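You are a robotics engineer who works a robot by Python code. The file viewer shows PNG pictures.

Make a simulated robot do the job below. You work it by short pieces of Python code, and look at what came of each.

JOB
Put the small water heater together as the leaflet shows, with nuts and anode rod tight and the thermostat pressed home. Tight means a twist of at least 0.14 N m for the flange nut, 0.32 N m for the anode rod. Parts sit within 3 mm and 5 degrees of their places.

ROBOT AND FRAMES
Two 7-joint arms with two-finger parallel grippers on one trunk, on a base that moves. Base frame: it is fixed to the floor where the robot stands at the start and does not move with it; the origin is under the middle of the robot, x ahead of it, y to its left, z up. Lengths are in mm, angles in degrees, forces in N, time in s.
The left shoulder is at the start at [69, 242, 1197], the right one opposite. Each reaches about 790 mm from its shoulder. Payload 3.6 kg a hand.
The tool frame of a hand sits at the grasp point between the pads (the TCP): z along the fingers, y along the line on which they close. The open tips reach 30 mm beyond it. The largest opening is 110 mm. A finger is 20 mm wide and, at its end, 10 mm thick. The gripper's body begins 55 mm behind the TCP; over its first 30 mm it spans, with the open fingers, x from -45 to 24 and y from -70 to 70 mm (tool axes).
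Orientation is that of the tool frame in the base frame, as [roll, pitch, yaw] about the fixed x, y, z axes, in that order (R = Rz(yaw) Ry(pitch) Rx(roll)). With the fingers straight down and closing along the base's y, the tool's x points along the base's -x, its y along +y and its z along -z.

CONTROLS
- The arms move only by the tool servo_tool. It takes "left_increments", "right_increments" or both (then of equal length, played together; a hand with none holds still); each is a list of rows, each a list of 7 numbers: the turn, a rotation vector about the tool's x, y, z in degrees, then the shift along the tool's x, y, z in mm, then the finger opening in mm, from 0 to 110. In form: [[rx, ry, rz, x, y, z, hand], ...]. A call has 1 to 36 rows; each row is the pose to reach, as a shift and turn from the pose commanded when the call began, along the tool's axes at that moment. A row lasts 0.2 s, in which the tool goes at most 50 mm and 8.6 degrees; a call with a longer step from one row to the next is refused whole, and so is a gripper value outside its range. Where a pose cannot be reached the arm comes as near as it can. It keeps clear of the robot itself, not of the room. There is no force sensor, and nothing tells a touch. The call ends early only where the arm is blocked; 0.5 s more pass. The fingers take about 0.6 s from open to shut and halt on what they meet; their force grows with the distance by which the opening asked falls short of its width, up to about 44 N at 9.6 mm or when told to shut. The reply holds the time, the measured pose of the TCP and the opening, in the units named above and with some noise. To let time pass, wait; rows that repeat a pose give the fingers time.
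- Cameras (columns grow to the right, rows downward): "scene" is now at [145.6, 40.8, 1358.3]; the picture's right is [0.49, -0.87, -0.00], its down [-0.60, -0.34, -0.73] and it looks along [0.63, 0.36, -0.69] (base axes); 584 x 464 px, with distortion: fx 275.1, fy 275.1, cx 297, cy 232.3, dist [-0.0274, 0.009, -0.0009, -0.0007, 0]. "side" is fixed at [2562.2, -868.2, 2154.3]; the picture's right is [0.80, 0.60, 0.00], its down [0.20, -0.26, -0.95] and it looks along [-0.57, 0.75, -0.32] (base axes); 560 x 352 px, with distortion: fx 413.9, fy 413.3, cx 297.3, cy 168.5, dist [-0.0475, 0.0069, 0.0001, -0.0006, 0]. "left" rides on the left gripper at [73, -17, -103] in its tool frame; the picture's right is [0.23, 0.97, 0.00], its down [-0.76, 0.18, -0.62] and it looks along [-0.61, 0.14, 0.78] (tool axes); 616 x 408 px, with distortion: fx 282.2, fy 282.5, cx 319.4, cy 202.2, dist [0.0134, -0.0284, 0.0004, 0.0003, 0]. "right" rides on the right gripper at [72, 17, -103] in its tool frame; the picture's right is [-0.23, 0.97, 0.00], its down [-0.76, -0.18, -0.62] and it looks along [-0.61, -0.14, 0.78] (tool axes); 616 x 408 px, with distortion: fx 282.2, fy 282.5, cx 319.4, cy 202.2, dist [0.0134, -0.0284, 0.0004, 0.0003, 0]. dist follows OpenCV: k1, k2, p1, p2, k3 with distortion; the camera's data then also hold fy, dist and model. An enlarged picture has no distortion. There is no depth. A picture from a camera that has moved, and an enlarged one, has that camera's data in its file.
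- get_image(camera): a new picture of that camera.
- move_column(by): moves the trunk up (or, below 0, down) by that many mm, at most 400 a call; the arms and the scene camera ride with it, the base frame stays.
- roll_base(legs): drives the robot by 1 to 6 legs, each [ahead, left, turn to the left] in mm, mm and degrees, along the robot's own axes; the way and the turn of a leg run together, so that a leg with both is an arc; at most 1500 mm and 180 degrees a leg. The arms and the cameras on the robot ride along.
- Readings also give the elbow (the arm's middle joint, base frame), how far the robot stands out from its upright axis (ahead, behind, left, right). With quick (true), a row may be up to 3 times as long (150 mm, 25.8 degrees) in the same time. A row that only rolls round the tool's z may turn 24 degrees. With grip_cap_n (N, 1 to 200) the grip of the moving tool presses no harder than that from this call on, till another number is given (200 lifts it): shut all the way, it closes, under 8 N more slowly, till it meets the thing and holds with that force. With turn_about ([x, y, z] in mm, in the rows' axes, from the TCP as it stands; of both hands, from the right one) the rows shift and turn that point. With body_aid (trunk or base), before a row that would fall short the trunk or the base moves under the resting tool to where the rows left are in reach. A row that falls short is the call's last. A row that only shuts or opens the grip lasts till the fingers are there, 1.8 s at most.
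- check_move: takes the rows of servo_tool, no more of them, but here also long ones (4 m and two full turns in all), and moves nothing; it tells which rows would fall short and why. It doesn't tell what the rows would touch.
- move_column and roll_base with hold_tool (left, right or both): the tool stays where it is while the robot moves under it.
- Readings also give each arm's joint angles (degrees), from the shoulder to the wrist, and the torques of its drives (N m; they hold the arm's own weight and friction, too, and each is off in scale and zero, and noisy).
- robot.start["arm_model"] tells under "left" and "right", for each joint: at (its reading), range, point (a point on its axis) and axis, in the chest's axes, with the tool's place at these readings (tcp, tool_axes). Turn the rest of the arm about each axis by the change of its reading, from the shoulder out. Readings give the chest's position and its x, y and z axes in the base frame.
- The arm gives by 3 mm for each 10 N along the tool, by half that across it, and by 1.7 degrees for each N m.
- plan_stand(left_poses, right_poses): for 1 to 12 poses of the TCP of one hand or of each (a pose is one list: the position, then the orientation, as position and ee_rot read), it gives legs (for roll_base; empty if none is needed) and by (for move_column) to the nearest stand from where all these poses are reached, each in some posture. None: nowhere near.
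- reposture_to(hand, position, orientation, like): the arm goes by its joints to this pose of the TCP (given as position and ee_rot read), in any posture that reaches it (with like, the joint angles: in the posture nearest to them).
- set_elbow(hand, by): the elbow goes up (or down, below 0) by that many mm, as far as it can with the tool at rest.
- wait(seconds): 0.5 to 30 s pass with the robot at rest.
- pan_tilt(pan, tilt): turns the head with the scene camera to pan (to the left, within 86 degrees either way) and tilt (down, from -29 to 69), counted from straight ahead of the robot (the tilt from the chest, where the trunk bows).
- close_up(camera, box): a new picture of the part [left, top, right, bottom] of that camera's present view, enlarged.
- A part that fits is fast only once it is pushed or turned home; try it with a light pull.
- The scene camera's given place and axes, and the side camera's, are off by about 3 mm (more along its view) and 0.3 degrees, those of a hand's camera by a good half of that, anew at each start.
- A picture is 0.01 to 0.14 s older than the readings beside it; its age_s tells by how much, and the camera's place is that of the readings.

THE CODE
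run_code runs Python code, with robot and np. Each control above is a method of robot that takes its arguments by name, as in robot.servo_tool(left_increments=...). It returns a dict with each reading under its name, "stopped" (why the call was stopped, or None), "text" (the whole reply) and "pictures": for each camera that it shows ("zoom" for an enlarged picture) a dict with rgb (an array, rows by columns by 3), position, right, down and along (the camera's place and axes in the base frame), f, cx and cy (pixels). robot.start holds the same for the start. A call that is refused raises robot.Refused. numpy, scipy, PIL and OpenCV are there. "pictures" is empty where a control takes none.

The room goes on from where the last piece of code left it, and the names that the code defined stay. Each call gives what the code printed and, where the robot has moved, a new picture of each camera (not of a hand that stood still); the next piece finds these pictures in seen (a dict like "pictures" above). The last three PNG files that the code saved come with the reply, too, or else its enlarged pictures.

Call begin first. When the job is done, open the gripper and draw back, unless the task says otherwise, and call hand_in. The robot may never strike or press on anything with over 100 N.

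Request:
begin()

```text
The code runs in /workdir/runs/start0.
time_s: 0.0
left_position: [330.5, 325.8, 1132.7]
left_ee_rot: [179.9, 0.0, -179.9]
left_finger_gap: 109.8
left_joint angles: [105.1, 77.1, -70.0, 131.2, 163.9, -140.0, 111.8]
left_joint torques: [7.85, -2.05, 5.96, -1.04, 0.03, 0.01, -0.05]
left_elbow: [160.8, 537.7, 1218.2]
right_position: [411.3, 20.5, 1162.7]
right_ee_rot: [179.9, 0.1, -179.9]
right_finger_gap: 109.9
right_joint angles: [127.1, 8.8, -95.7, 92.2, -95.2, 107.0, -132.5]
right_joint torques: [10.27, 2.01, 9.11, -3.71, 0.03, 0.03, -0.14]
right_elbow: [345.2, -262.8, 1348.5]
trunk travel left (down, up): [-313.0, 450.0]
robot x, y, heading: [-0.6, -0.9, -0.1]
stands out: [471.0, 270.0, 608.0, 316.0]
chest position: [48.1, -1.4, 1199.3]
chest axes: [[0.9906, 0.0, -0.1366], [0.0, 1.0, -0.0002], [0.1366, 0.0002, 0.9906]]
head pan, tilt: [29.5, 43.5]
at 0 s; pictures: scene, right, left, side
```

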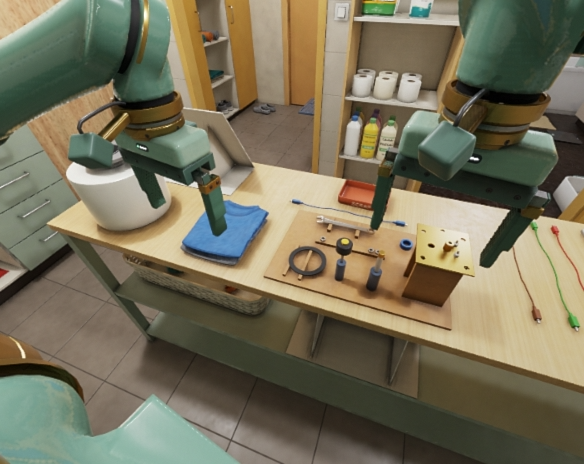

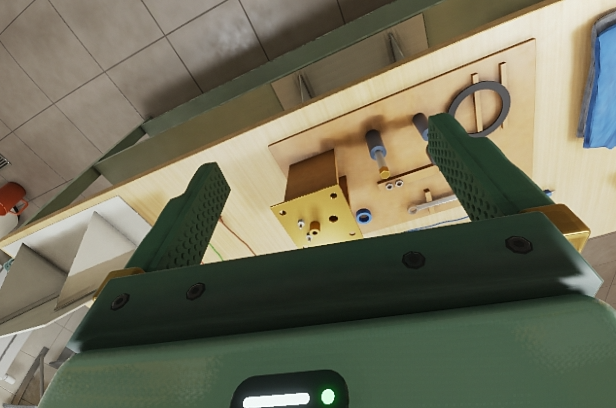

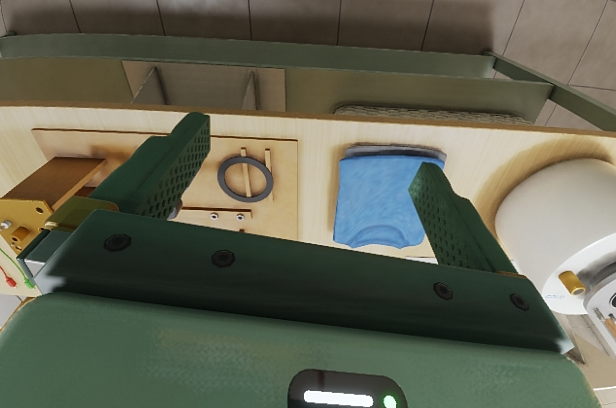

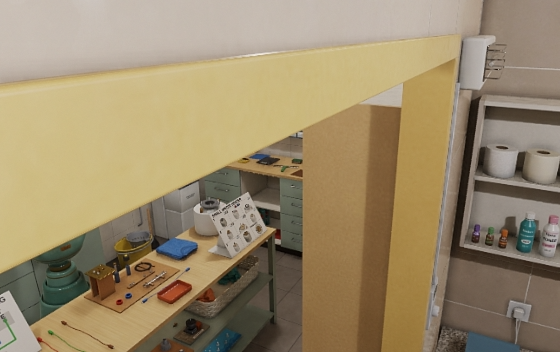

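```python
from PIL import Image
import json
print(robot.start.keys())
print(robot.start["arm_model"])
def sv(p,name):
    Image.fromarray(np.array(p['rgb']).astype('uint8')).save(name)
r=robot.close_up(camera="side",box=[180,180,280,270]); sv(r['pictures']['zoom'],'a.png')
print({k:v for k,v in r['pictures']['zoom'].items() if k!='rgb'}, r['pictures']['zoom']['rgb'].shape)
r=robot.close_up(camera="scene",box=[260,170,490,340]); sv(r['pictures']['zoom'],'b.png')
r=robot.close_up(camera="side",box=[70,230,200,330]); sv(r['pictures']['zoom'],'c.png')
```

```text
dict_keys(['stopped', 'text', 'time_s', 'left_position', 'left_ee_rot', 'left_finger_gap', 'left_joint angles', 'left_joint torques', 'left_elbow', 'right_position', 'right_ee_rot', 'right_finger_gap', 'right_joint angles', 'right_joint torques', 'right_elbow', 'trunk travel left (down, up)', 'robot x, y, heading', 'stands out', 'chest position', 'chest axes', 'head pan, tilt', 'pictures', 'arm_model'])
{'left': {'at': [105.12, 77.11, -69.98, 131.19, 163.86, -140.05, 111.76], 'range': [[-66.0, 170.0], [-23.0, 147.0], [-147.0, 147.0], [2.0, 144.0], [-164.0, 164.0], [-164.0, 164.0], [-172.0, 172.0]], 'point': [[19.4, 173.5, 0.2], [19.4, 241.5, 0.2], [39.6, 332.7, 5.7], [109.7, 539.5, 35.1], [171.8, 483.2, 83.3], [261.1, 326.6, 159.7], [268.6, 326.6, 105.2]], 'axis': [[0.0, -1.0, -0.0002], [-0.2613, -0.0002, 0.9653], [-0.2153, -0.9748, -0.0585], [0.5677, -0.0762, -0.8197], [-0.4562, 0.7997, -0.3903], [-0.8653, 0.3201, 0.3857], [-0.1365, -0.0003, 0.9906]], 'slides': [False, False, False, False, False, False, False], 'tcp': [287.1, 326.6, -28.5], 'tool_axes': [[-0.9906, -0.001, -0.1365], [-0.0011, 1.0, 0.0002], [0.1365, 0.0003, -0.9906]]}, 'right': {'at': [127.11, 8.82, -95.66, 92.24, -95.19, 107.01, -132.54], 'range':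 [[-66.0, 170.0], [-23.0, 147.0], [-147.0, 147.0], [2.0, 144.0], [-164.0, 164.0], [-164.0, 164.0], [-172.0, 172.0]], 'point': [[19.4, -173.9, 0.2], [19.4, -241.9, 0.2], [93.1, -256.3, 56.0], [270.5, -261.1, 186.7], [307.5, -173.4, 203.2], [336.9, 20.2, 201.3], [344.4, 20.3, 146.8]], 'axis': [[0.0, -1.0, -0.0002], [0.6037, 0.0002, -0.7972], [0.7878, -0.1535, 0.5966], [-0.5887, 0.0973, 0.8024], [0.1502, 0.9886, -0.0096], [-0.5637, 0.5859, -0.5821], [0.1366, 0.0008, -0.9906]], 'slides': [False, False, False, False, False, False, False], 'tcp': [362.8, 20.4, 13.1], 'tool_axes': [[-0.9906, 0.0001, -0.1366], [0.0, 1.0, 0.0008], [0.1366, 0.0008, -0.9906]]}}
{'position': array([2562.2, -868.2, 2154.3]), 'right': array([0.7967, 0.6044, 0.    ]), 'down': array([ 0.1956, -0.2578, -0.9462]), 'along': array([-0.5719,  0.7538, -0.3236]), 'f': 1595.6, 'cx': 540.7, 'cy': -44.4, 'age_s': 0.07} (350, 560, 3)
at 0 s; pictures: a.png, b.png, c.png
```

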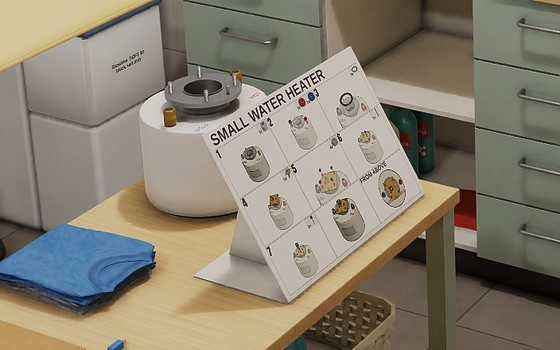

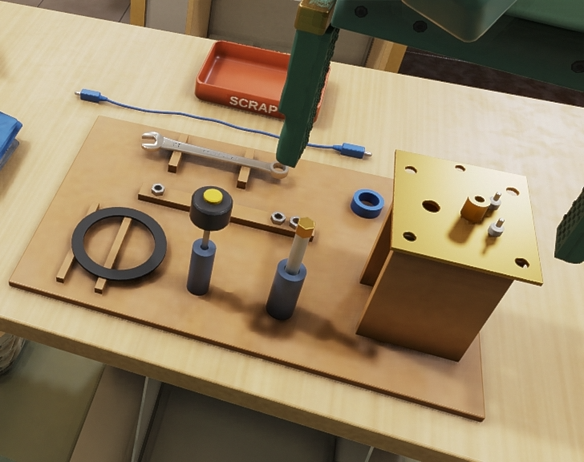

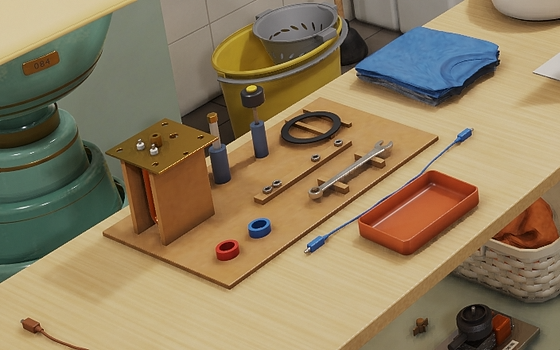

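```python
import cv2
def zoom(cam,box,name,scale=1):
    r=robot.close_up(camera=cam,box=box); p=r['pictures']['zoom']
    im=Image.fromarray(np.array(p['rgb']).astype('uint8'))
    if scale!=1: im=im.resize((int(im.width*scale),int(im.height*scale)),Image.LANCZOS)
    im.save(name); return p
p=zoom("side",[200,192,280,250],'a.png',2);print(p['f'],p['rgb'].shape)
p=zoom("side",[210,200,250,228],'b.png',2);print(p['f'])
p=zoom("side",[200,212,280,262],'c.png',2);print(p['f'])
```

```text
2477.8 (350, 560, 3)
5131.5
2866.5
at 0 s; pictures: a.png, b.png, c.png
```

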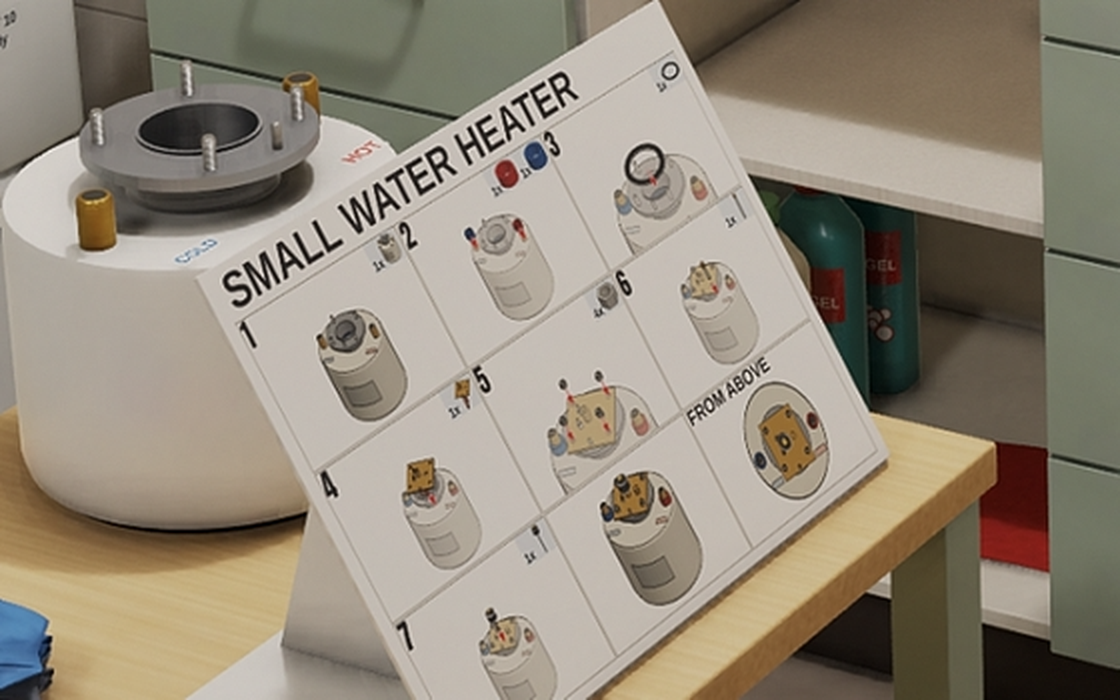

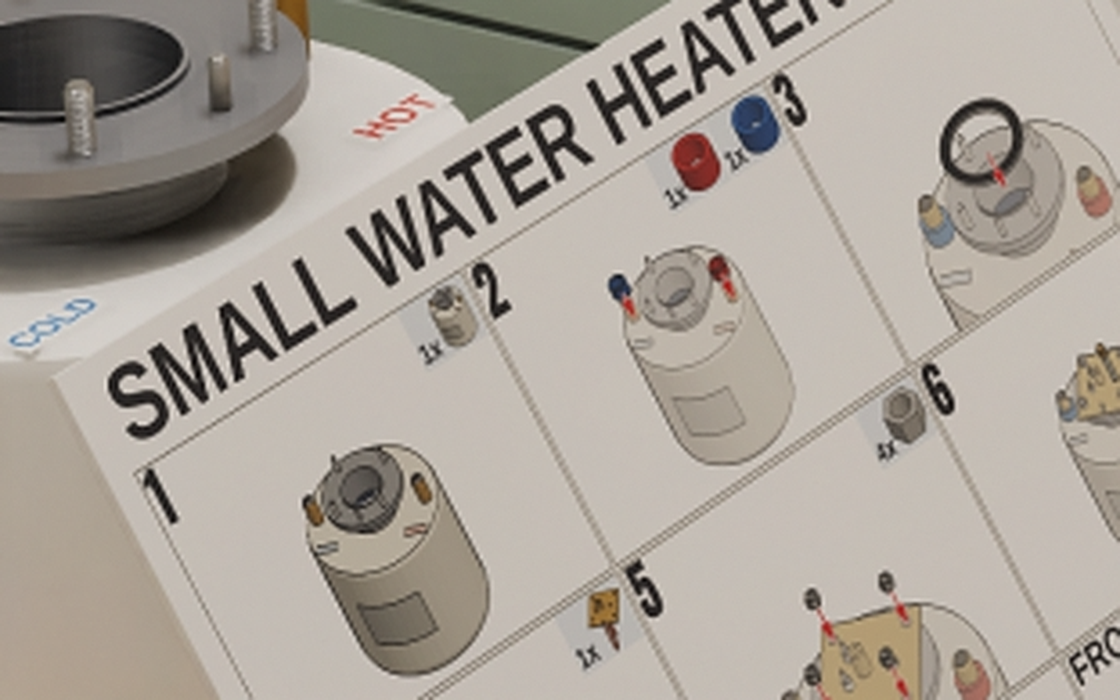

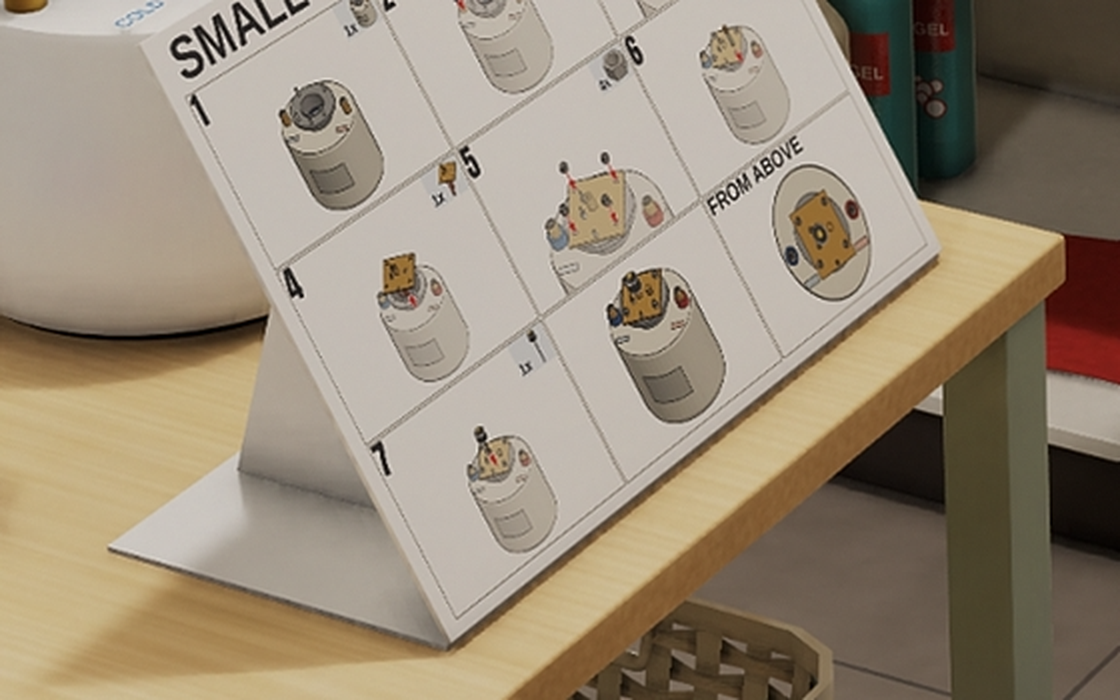

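```python
def zoomc(cam,cx,cy,w,name,scale=2):
    return zoom(cam,[cx-w/2,cy-w*0.3,cx+w/2,cy+w*0.3],name,scale)
zoomc("side",253,228,36,'a.png')
zoomc("side",238,236,36,'b.png')
zoomc("side",246,212,40,'c.png')
```

```text
at 0 s; pictures: a.png, b.png, c.png
```

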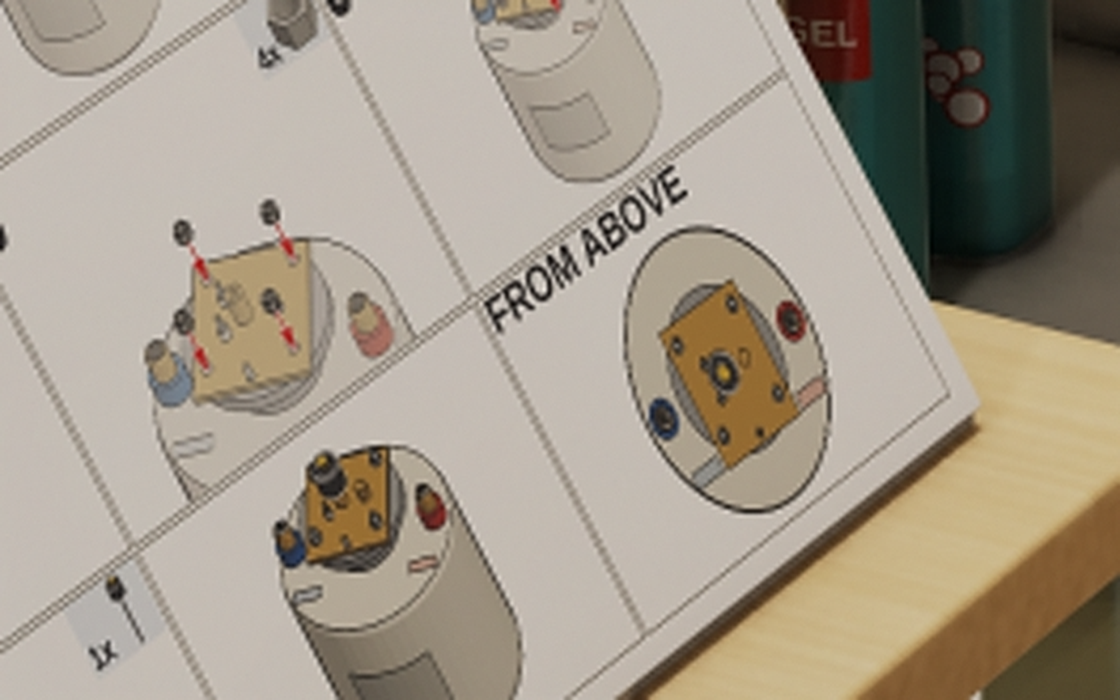

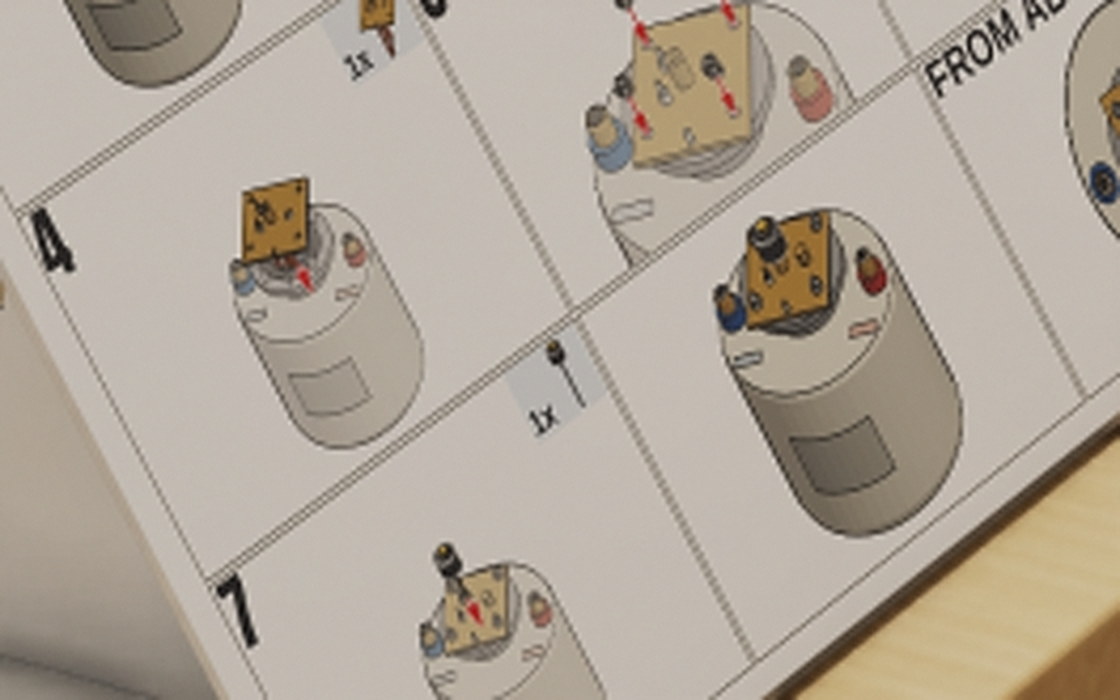

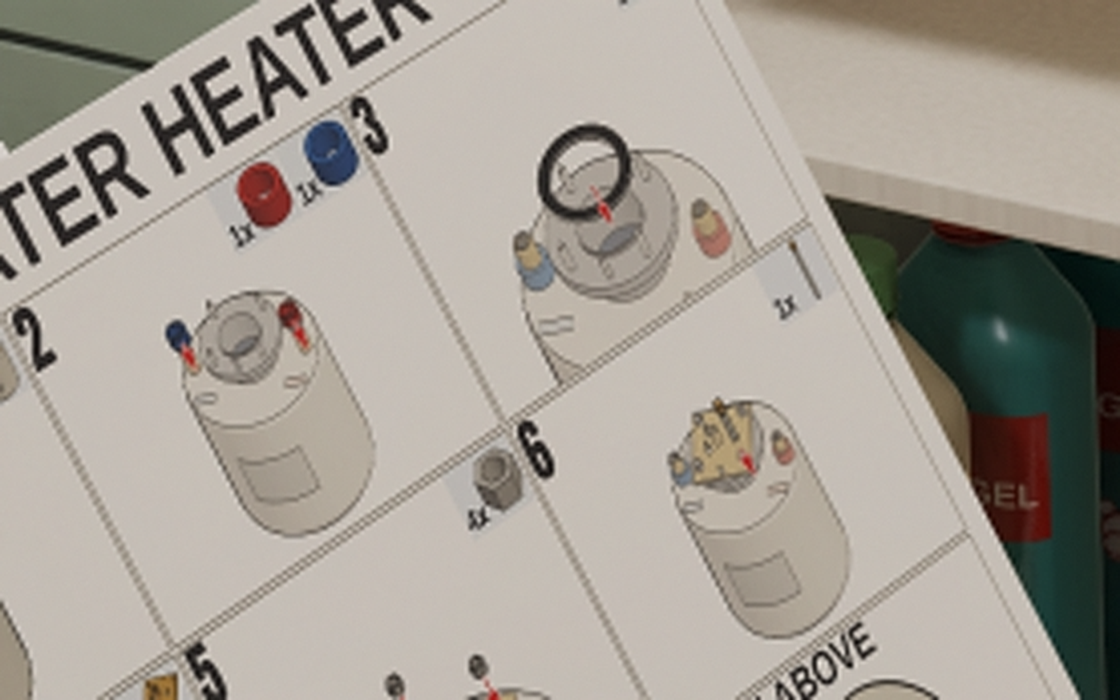

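```python
from scipy.spatial.transform import Rotation as Rot
np.set_printoptions(precision=2,suppress=True,linewidth=160)
S=dict(robot.start)
def upd(r):
    for k,v in r.items():
        if k not in('pictures','text'): S[k]=v
    return r
def Rm(e): return Rot.from_euler('xyz',e,degrees=True).as_matrix()
def eul(R): return Rot.from_matrix(R).as_euler('xyz',degrees=True)
def pose(h): return np.array(S[h+'_position'],float),Rm(S[h+'_ee_rot'])
def Kd(p):
    fx=p['f'];fy=p.get('fy',fx)
    K=np.array([[fx,0,p['cx']],[0,fy,p['cy']],[0,0,1.]])
    d=np.array(p.get('dist',[0,0,0,0,0]),float)
    return K,d
def Rc(p): return np.array([p['right'],p['down'],p['along']],float).T
def ray(p,u,v):
    K,d=Kd(p)
    x=cv2.undistortPoints(np.array([[[u,v]]],float),K,d).ravel()
    w=Rc(p)@np.array([x[0],x[1],1]); return np.array(p['position'],float),w/np.linalg.norm(w)
def atz(p,u,v,z):
    o,w=ray(p,u,v); return o+w*(z-o[2])/w[2]
def proj(p,X):
    K,d=Kd(p); X=np.atleast_2d(np.array(X,float))
    Xc=(X-np.array(p['position']))@Rc(p)
    uv,_=cv2.projectPoints(Xc,np.zeros(3),np.zeros(3),K,d); return uv.reshape(-1,2)
def tri(obs):
    A=np.zeros((3,3));b=np.zeros(3);rs=[]
    for p,u,v in obs:
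        o,w=ray(p,u,v);M=np.eye(3)-np.outer(w,w);A+=M;b+=M@o;rs.append((o,M))
    X=np.linalg.solve(A,b); return X,np.array([np.linalg.norm(M@(X-o)) for o,M in rs])
P0=robot.start['pictures']
print({k:v for k,v in P0['scene'].items() if k!='rgb'})
print({k:v for k,v in P0['left'].items() if k!='rgb'})
# board corners
print(tri([(P0['scene'],451,329),(P0['right'],268,146),(P0['left'],32,129)]))
print(tri([(P0['scene'],264,276),(P0['right'],535,39),(P0['left'],297,140)]))
print('gasket',tri([(P0['scene'],307.5,261.5),(P0['right'],479,109),(P0['left'],245,179)]))
print('blue',tri([(P0['scene'],406,243),(P0['right'],364,216)]))
upd(robot.pan_tilt(pan=60,tilt=40))
r=robot.get_image(camera='scene'); sv(r['pictures']['scene'],'a.png'); ps1=r['pictures']['scene']
upd(robot.pan_tilt(pan=85,tilt=45))
r=robot.get_image(camera='scene'); sv(r['pictures']['scene'],'b.png')
upd(robot.pan_tilt(pan=-40,tilt=45))
r=robot.get_image(camera='scene'); sv(r['pictures']['scene'],'c.png')
```

```text
{'position': array([ 145.6,   40.8, 1358.3]), 'right': array([ 0.49, -0.87, -0.  ]), 'down': array([-0.6 , -0.34, -0.73]), 'along': array([ 0.63,  0.36, -0.69]), 'f': 275.1, 'cx': 297.0, 'cy': 232.3, 'fy': 275.1, 'dist': array([-0.03,  0.01, -0.  , -0.  ,  0.  ]), 'model': 'radial', 'age_s': 0.028}
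{'position': array([ 258.2,  310.1, 1235. ]), 'right': array([-0.23,  0.97,  0.  ]), 'down': array([0.76, 0.18, 0.62]), 'along': array([ 0.61,  0.14, -0.78]), 'f': 282.2, 'cx': 319.4, 'cy': 202.2, 'fy': 282.5, 'dist': array([ 0.01, -0.03,  0.  ,  0.  ,  0.  ]), 'model': 'radial', 'age_s': 0.046}
(array([ 550.76, -107.75,  805.22]), array([1.94, 1.35, 0.7 ]))
(array([473.62, 322.61, 805.41]), array([1.29, 2.3 , 1.61]))
gasket (array([558.3 , 245.85, 820.42]), array([2.65, 2.11, 0.72]))
blue (array([717.62,  39.01, 847.93]), array([0.22, 0.22]))
at 5 s; pictures: scene, side, a.png, b.png, c.png
```

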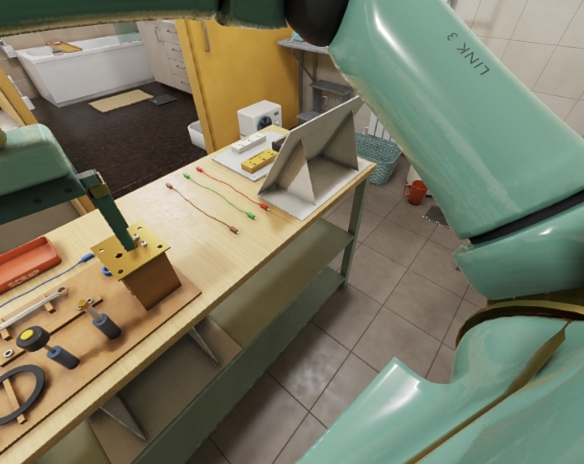

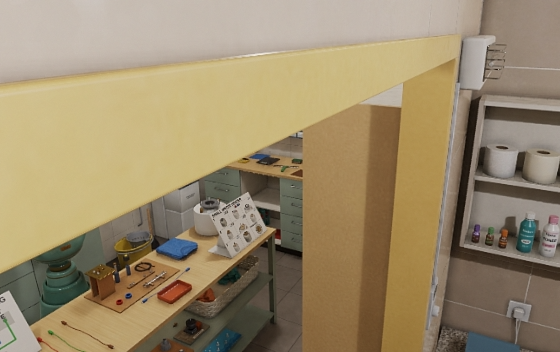

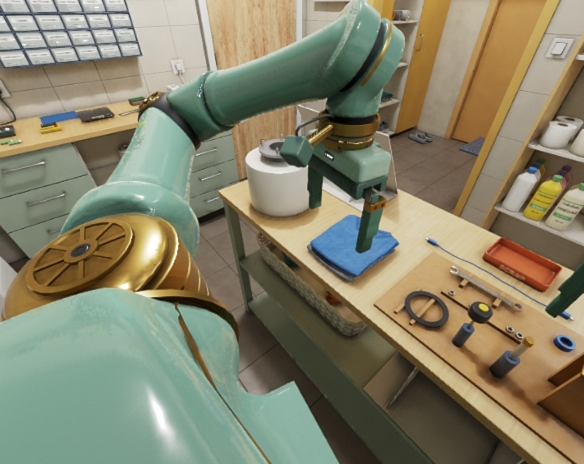

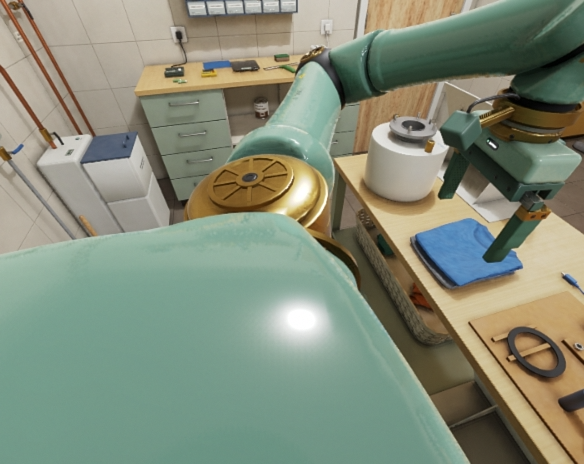

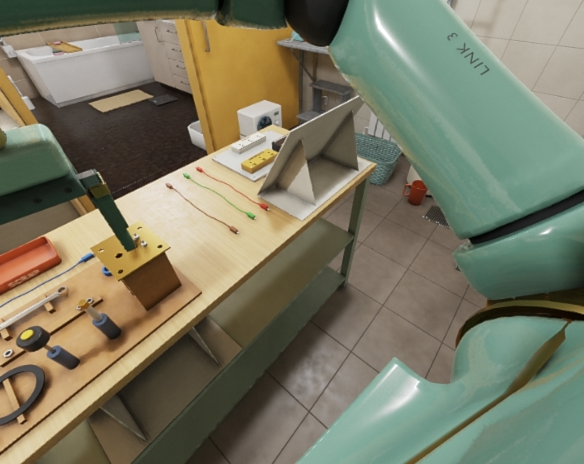

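```python
import time
np.set_printoptions(precision=3,suppress=True,linewidth=160)
print(P0['left']['right'],P0['left']['along'])
upd(robot.pan_tilt(pan=70,tilt=40))
pa=zoom('scene',[230,110,330,190],'a.png',2)
pb=zoom('side',[185,190,235,225],'b.png',2)
for i in range(5):
    r=robot.get_image(camera='left'); print({k:r[k] for k in r if k in('left_position','left_ee_rot')}, r['pictures']['left']['position'])
print(r.keys())
```

```text
[-0.229  0.973  0.   ] [ 0.607  0.143 -0.782]
{} [ 258.2  310.1 1235. ]
{} [ 258.2  310.1 1235. ]
{} [ 258.2  310.1 1235. ]
{} [ 258.2  310.1 1235. ]
{} [ 258.2  310.1 1235. ]
dict_keys(['stopped', 'text', 'taken', 'pictures'])
at 7 s; pictures: scene, side, a.png, b.png
```

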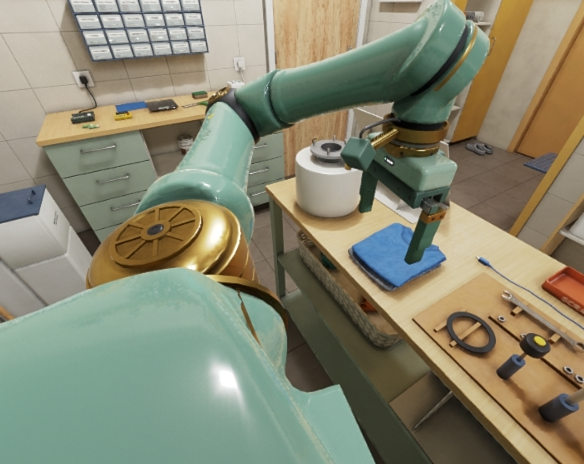

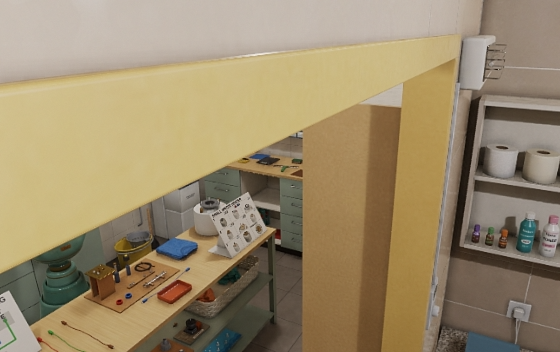

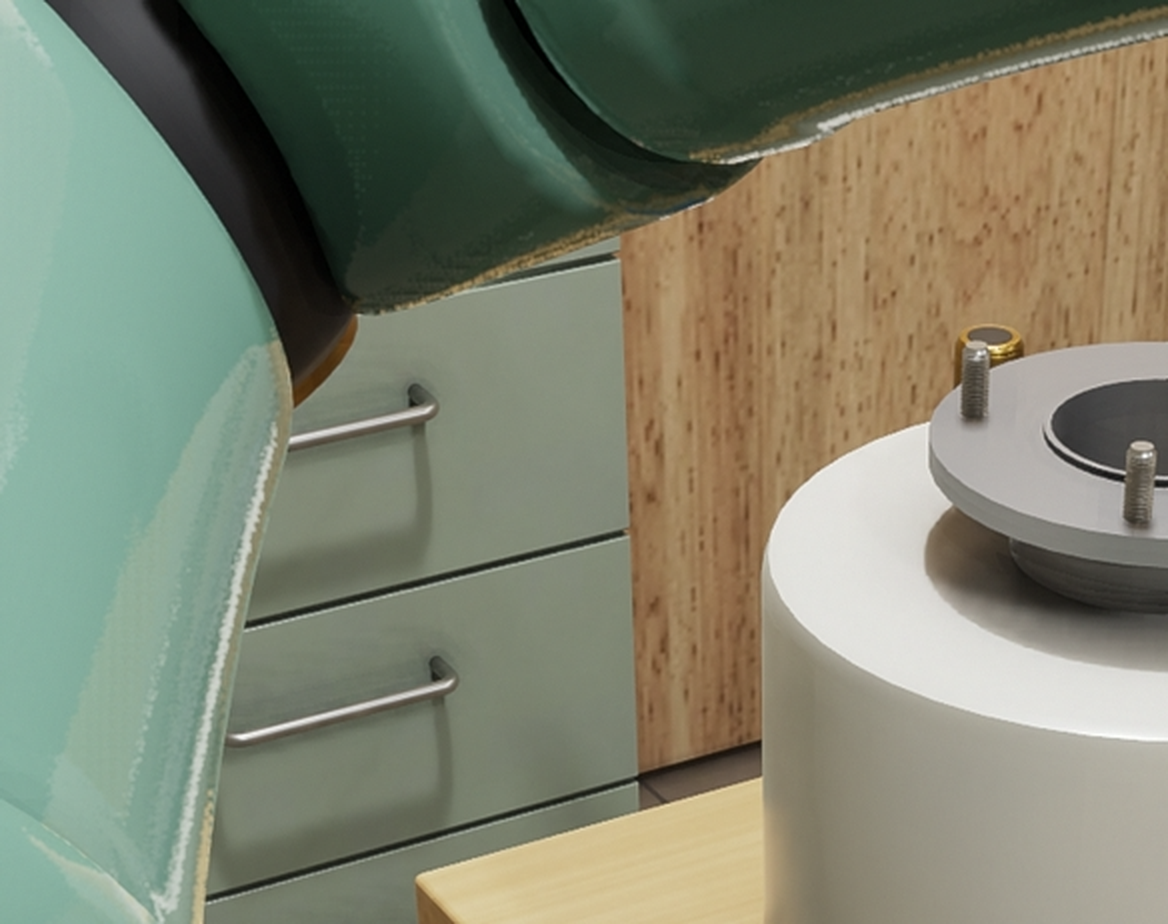

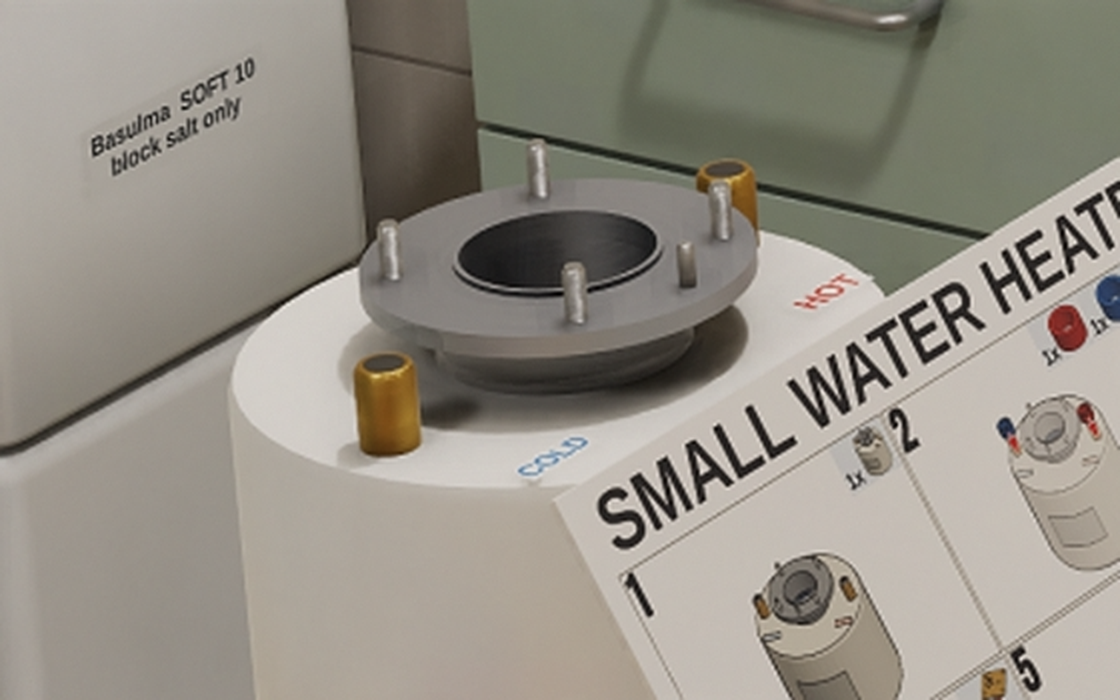

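```python
print(tri([(pa,975/2,345/2),(pb,538/2,143/2)]))
print(tri([(pa,1140/2,446/2),(pb,388/2,224/2)]))
print('hot',tri([(pa,989/2,336/2),(pb,727/2,169/2)]))
print('corner',atz(pa,418/2,878/2,800))
for uv in [(574,267),(721,187)]: print(atz(pb,uv[0]/2,uv[1]/2,1020))
sc=seen['scene']
print([atz(sc,*uv,800) for uv in [(265,188),(350,300),(500,450)]])
print(P0['scene']['rgb'].shape,[atz(P0['scene'],*uv,800) for uv in [(47,222),(300,302),(580,385)]])
r=robot.wait(seconds=0.5);print(r['text'])
for i in range(4):
    r=upd(robot.wait(seconds=0.5));print(r['left_position'],r['left_ee_rot'],r['right_position'],r['robot x, y, heading'])
```

```text
(array([ 452.518,  885.507, 1024.269]), array([3.616, 3.616]))
(array([ 466.524,  805.606, 1024.519]), array([3.606, 3.606]))
hot (array([ 482.731,  944.813, 1001.595]), array([4.005, 4.005]))
corner [ 311.239 1023.929  800.   ]
[ 531.377  832.696 1020.   ]
[ 519.446  910.811 1020.   ]
[array([ 305.465, 1009.702,  800.   ]), array([365.823, 421.954, 800.   ]), array([456.476,  67.8  , 800.   ])]
(464, 584, 3) [array([ 313.748, 1030.475,  800.   ]), array([455.374, 208.042, 800.   ]), array([ 555.426, -341.084,  800.   ])]
time_s: 7.9
left_position: [330.5, 325.8, 1132.7]
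left_ee_rot: [179.9, 0.0, -179.9]
left_finger_gap: 109.8
left_joint angles: [105.1, 77.1, -70.0, 131.2, 163.9, -140.0, 111.8]
left_joint torques: [7.74, -2.24, 6.01, -1.05, 0.06, 0.07, -0.05]
left_elbow: [160.8, 537.7, 1218.2]
right_position: [411.3, 20.5, 1162.7]
right_ee_rot: [179.9, 0.1, -179.9]
right_finger_gap: 109.9
right_joint angles: [127.1, 8.8, -95.7, 92.2, -95.2, 107.0, -132.5]
right_joint torques: [10.15, 2.17, 9.11, -3.88, 0.06, 0.05, -0.11]
right_elbow: [345.2, -262.8, 1348.5]
trunk travel left (down, up): [-313.0, 450.0]
robot x, y, heading: [-0.6, -0.9, -0.1]
stands out: [471.0, 270.0, 608.0, 316.0]
chest position: [48.1, -1.4, 1199.3]
chest axes: [[0.9906, 0.0, -0.1366], [0.0, 1.0, -0.0002], [0.1366, 0.0002, 0.9906]]
head pan, tilt: [70.1, 40.0]
[330.5, 325.8, 1132.7] [179.9, 0.0, -179.9] [411.3, 20.5, 1162.7] [-0.6, -0.9, -0.1]
[330.5, 325.8, 1132.7] [179.9, 0.0, -179.9] [411.3, 20.5, 1162.7] [-0.6, -0.9, -0.1]
[330.5, 325.8, 1132.7] [179.9, 0.0, -179.9] [411.3, 20.5, 1162.7] [-0.6, -0.9, -0.1]
[330.5, 325.8, 1132.7] [179.9, 0.0, -179.9] [411.3, 20.5, 1162.7] [-0.6, -0.9, -0.1]
at 10 s; pictures: scene, side
```

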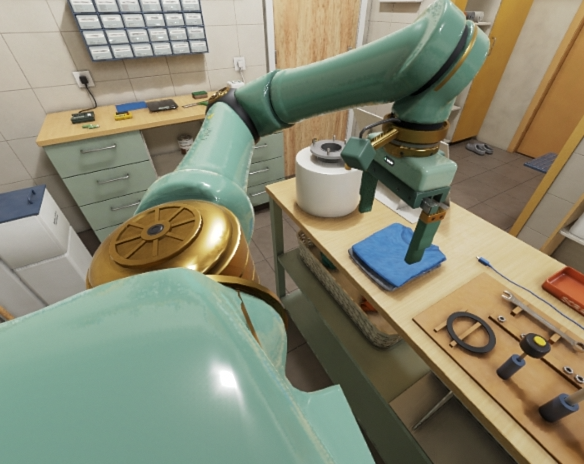

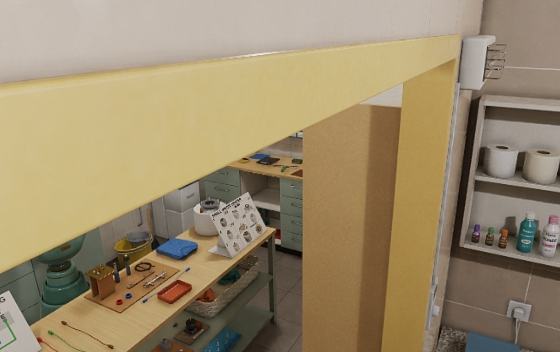

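```python
from scipy.optimize import least_squares
TH=10.2
def Rz(a): return Rot.from_euler('z',a,degrees=True).as_matrix()
def Rx(a): return Rot.from_euler('x',a,degrees=True).as_matrix()
def Ry(a): return Rot.from_euler('y',a,degrees=True).as_matrix()
BB=Rz(TH)
def W(n,u,z): return BB@np.array([n,u,z],float)
def N(p): return BB.T@np.array(p,float)
DOWN=np.diag([-1.,1,-1])
def Rd(yaw,pitch=0): # yaw relative to bench; pitch>0 tips the fingers forward (away from camera side)
    return Rz(TH+yaw)@Ry(-pitch)@DOWN
GR={'left':110,'right':110}
def rowsto(h,p,R,g=None,step=35,rstep=7,start=None,hold=0):
    p0,R0=start if start is not None else pose(h)
    d=R0.T@(np.array(p,float)-p0); rv=Rot.from_matrix(R0.T@R).as_rotvec(degrees=True)
    n=max(1,int(np.ceil(max(np.linalg.norm(d)/step,np.linalg.norm(rv)/rstep))))
    g=GR[h] if g is None else g
    rows=[[*map(float,rv*(i/n)),*map(float,d*(i/n)),float(g)] for i in range(1,n+1)]
    return rows+[rows[-1]]*hold
def servo(h,rows,**kw):
    r=upd(robot.servo_tool(**{h+'_increments':[list(map(float,x)) for x in rows]},**kw)); GR[h]=rows[-1][6]
    if r['stopped']: print('STOPPED',r['stopped'])
    return r
def st(h):
    p,R=pose(h); print(h,'bench',N(p).round(1),'rot',S[h+'_ee_rot'],'gap',S[h+'_finger_gap'],'q',S[h+'_joint angles'],'tau',S[h+'_joint torques'])
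def go(h,p,R=None,g=None,step=35,rstep=7,hold=0,**kw):
    if R is None: R=pose(h)[1]
    while True:
        rows=rowsto(h,p,R,g,step,rstep,hold=hold)
        r=servo(h,rows[:36],**kw)
        if len(rows)<=36 or r['stopped']: break
    p1,R1=pose(h); e=np.linalg.norm(p1-p)
    if e>2: print('go: off by',(p1-p).round(1), r['text'][:300] if e>5 else '')
    return r
def chk(h,p,R):
    r=robot.check_move(**{h+'_increments':rowsto(h,p,R,step=100,rstep=20)}); print(r['text']); return r
AM=robot.start['arm_model']
def fk_chest(h,q):
    m=AM[h]; R=np.eye(3);t=np.zeros(3); pts=[]
    for i in range(7):
        a=np.array(m['axis'][i]);a=a/np.linalg.norm(a);c=np.array(m['point'][i])
        pts.append(R@c+t)
        Ri=Rot.from_rotvec(a*np.radians(q[i]-m['at'][i])).as_matrix()
        t=R@(c-Ri@c)+t; R=R@Ri
    return R@np.array(m['tcp'])+t,R@np.array(m['tool_axes']).T,np.array(pts)
def chest(): return np.array(S['chest position'],float),np.array(S['chest axes'],float).T
def fk(h,q,ch=None):
    c,C=ch or chest(); p,R,pts=fk_chest(h,q); return c+C@p,C@R,pts@C.T+c
print(fk('left',S['left_joint angles'])[:2])
r=upd(robot.move_column(by=150));print(r['text'])
```

```text
(array([ 328.386,  324.939, 1131.599]), array([[-1.   , -0.002, -0.002],
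       [-0.002,  1.   , -0.001],
       [ 0.002, -0.001, -1.   ]]))
time_s: 12.3
left_position: [330.7, 326.6, 1280.3]
left_ee_rot: [179.9, -0.1, -179.9]
left_finger_gap: 109.8
left_joint angles: [108.5, 73.3, -82.8, 124.6, 156.9, -134.1, 103.8]
left_joint torques: [9.35, -3.12, 6.73, -0.6, 0.11, -0.04, 0.01]
left_elbow: [147.8, 533.0, 1385.9]
right_position: [412.1, 22.1, 1312.2]
right_ee_rot: [179.9, 0.0, -179.9]
right_finger_gap: 109.9
right_joint angles: [123.2, 6.5, -101.2, 84.4, -91.7, 104.8, -139.2]
right_joint torques: [11.15, 2.51, 8.51, -3.78, 0.01, 0.11, -0.14]
right_elbow: [308.7, -248.0, 1504.2]
trunk travel left (down, up): [-463.0, 300.0]
robot x, y, heading: [-0.6, -0.9, -0.1]
stands out: [470.0, 270.0, 600.0, 311.0]
chest position: [15.2, 1.2, 1349.7]
chest axes: [[0.9991, 0.0, -0.0416], [0.0, 1.0, -0.0002], [0.0416, 0.0002, 0.9991]]
head pan, tilt: [70.1, 40.0]
at 12 s; pictures: scene, right, left, side
```

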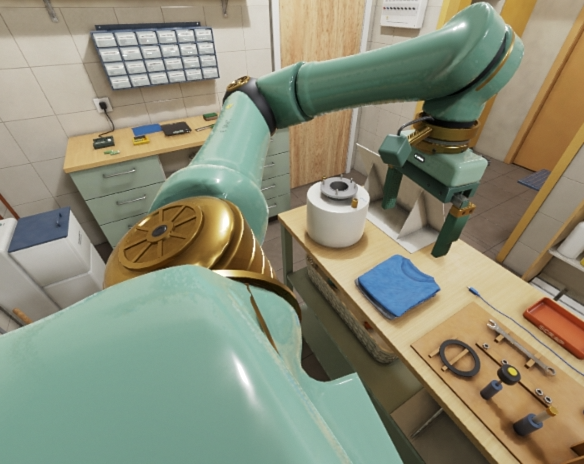

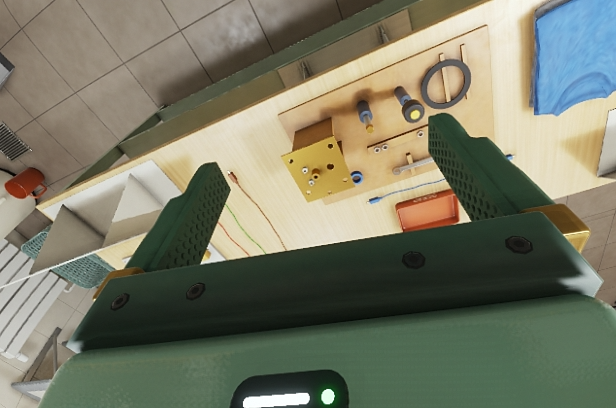

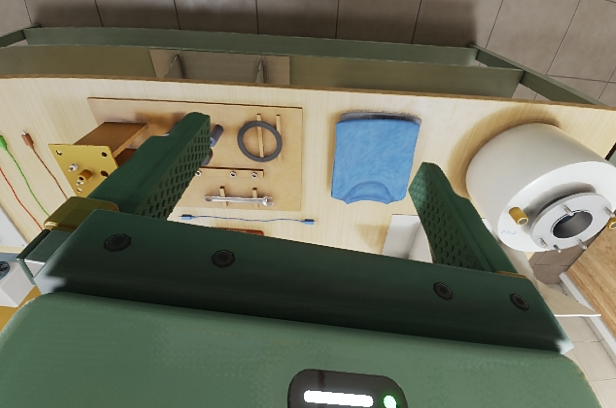

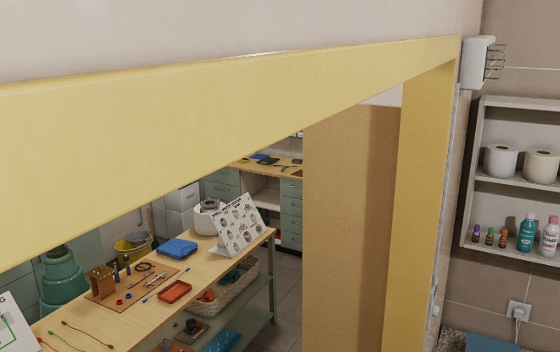

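```python
def base():
    x,y,a=S['robot x, y, heading']; q=N([x,y,0]); return q[0],q[1],a-TH
def roll(n,u,a=0,**kw):
    x,y,h=S['robot x, y, heading']; d=Rz(h).T@(W(n,u,0)-np.array([x,y,0]))
    da=a+TH-h
    legs=[]
    if abs(da)>1.0:
        legs=[[float(d[0]),float(d[1]),0.],[0.,0.,float(da)]]
    else: legs=[[float(d[0]),float(d[1]),float(da)]]
    r=upd(robot.roll_base(legs=legs,**kw))
    if r['stopped']: print('STOPPED',r['stopped'])
    print('base',np.round(base(),1)); return r
roll(80,0)
upd(robot.pan_tilt(pan=0,tilt=69))
st('left');st('right');print(S['stands out'])
zoom('side',[0,200,160,352],'a.png',1.5)
```

```text
base [80.3  0.4  0.1]
left bench [ 411.8  329.7 1282.7] rot [-180.0, -0.1, -169.6] gap 109.8 q [108.5, 73.5, -82.8, 124.6, 157.0, -134.2, 103.8] tau [8.8, -3.95, 6.57, -0.75, 0.04, 0.07, -0.04]
right bench [ 493.2   23.3 1312.2] rot [179.9, 0.0, -169.6] gap 109.9 q [123.2, 6.6, -101.3, 84.4, -91.7, 104.7, -139.2] tau [10.65, 1.99, 8.79, -4.08, 0.04, 0.03, -0.13]
[470.0, 308.0, 600.0, 312.0]
at 17 s; pictures: scene, right, left, side, a.png
```

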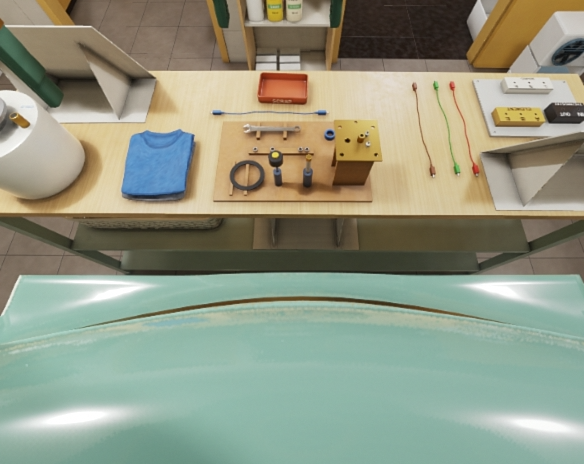

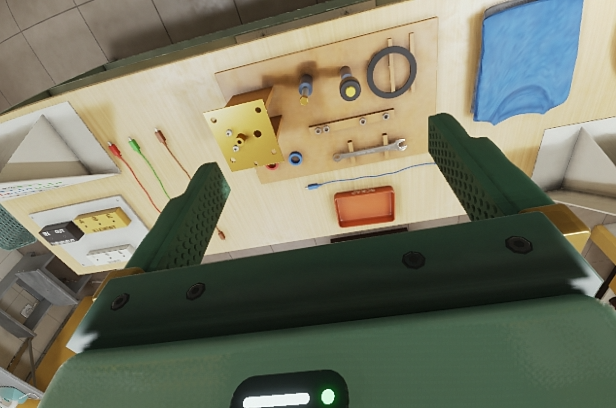

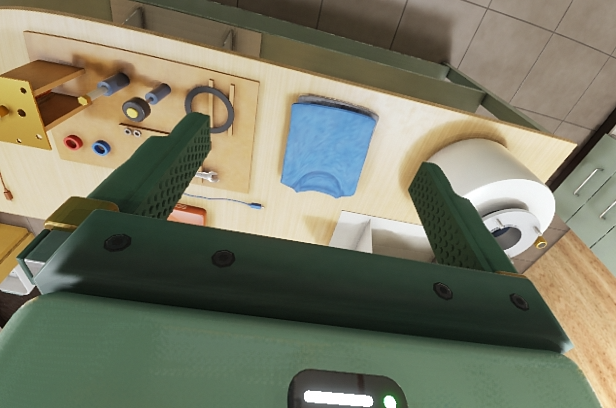

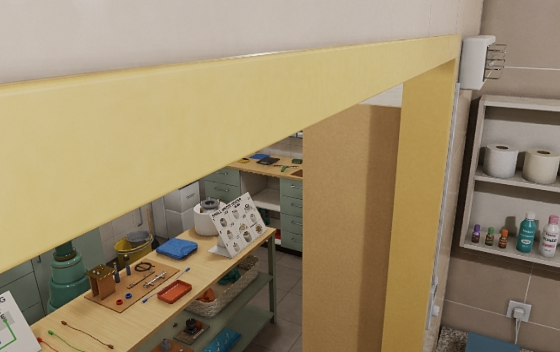

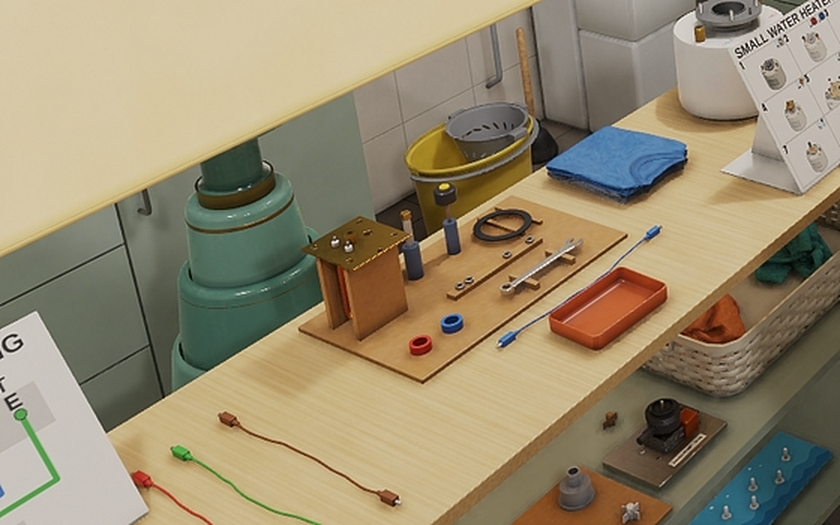

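```python
def tag(p,cam):
    p=dict(p); p['cam']=cam
    if cam in('left','right'): p['tool']=pose(cam)
    return p
def img(cam,name=None,scale=1):
    p=tag(robot.get_image(camera=cam)['pictures'][cam],cam)
    LAST[cam]=p
    if name: save(p,name,scale)
    return p
def save(p,name,scale=1):
    im=Image.fromarray(np.array(p['rgb']).astype('uint8'))
    if scale!=1: im=im.resize((int(im.width*scale),int(im.height*scale)),Image.LANCZOS)
    im.save(name)
LAST={}
def zoom(cam,box,name=None,scale=1):
    p=tag(robot.close_up(camera=cam,box=[float(b) for b in box])['pictures']['zoom'],cam)
    if name: save(p,name,scale)
    return p
def zat(cam,X,w,name=None,scale=2,fresh=True):
    p=img(cam) if fresh else LAST[cam]
    u,v=proj(p,X)[0]; H,Wd=p['rgb'].shape[:2]; hh=w*H/Wd
    u=np.clip(u,w/2,Wd-w/2); v=np.clip(v,hh/2,H-hh/2)
    return zoom(cam,[u-w/2,v-hh/2,u+w/2,v+hh/2],name,scale)
roll(140,0)
chk('right',W(660,0,1120),Rd(0))
go('right',W(660,0,1120),Rd(0)); st('right')
v1=img('right','a.png',2)
```

```text
base [142.   -2.4   0.2]
every row is in reach
go: off by [-1.8 -0.4 -1. ] 
right bench [ 658.2   -0.1 1119. ] rot [180.0, -0.1, -169.7] gap 109.9 q [100.0, 1.9, -112.1, 64.1, -98.8, 88.3, -147.6] tau [13.22, 1.13, 8.45, -2.05, -0.07, -0.01, -0.07]
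at 21 s; pictures: scene, right, left, side, a.png
```

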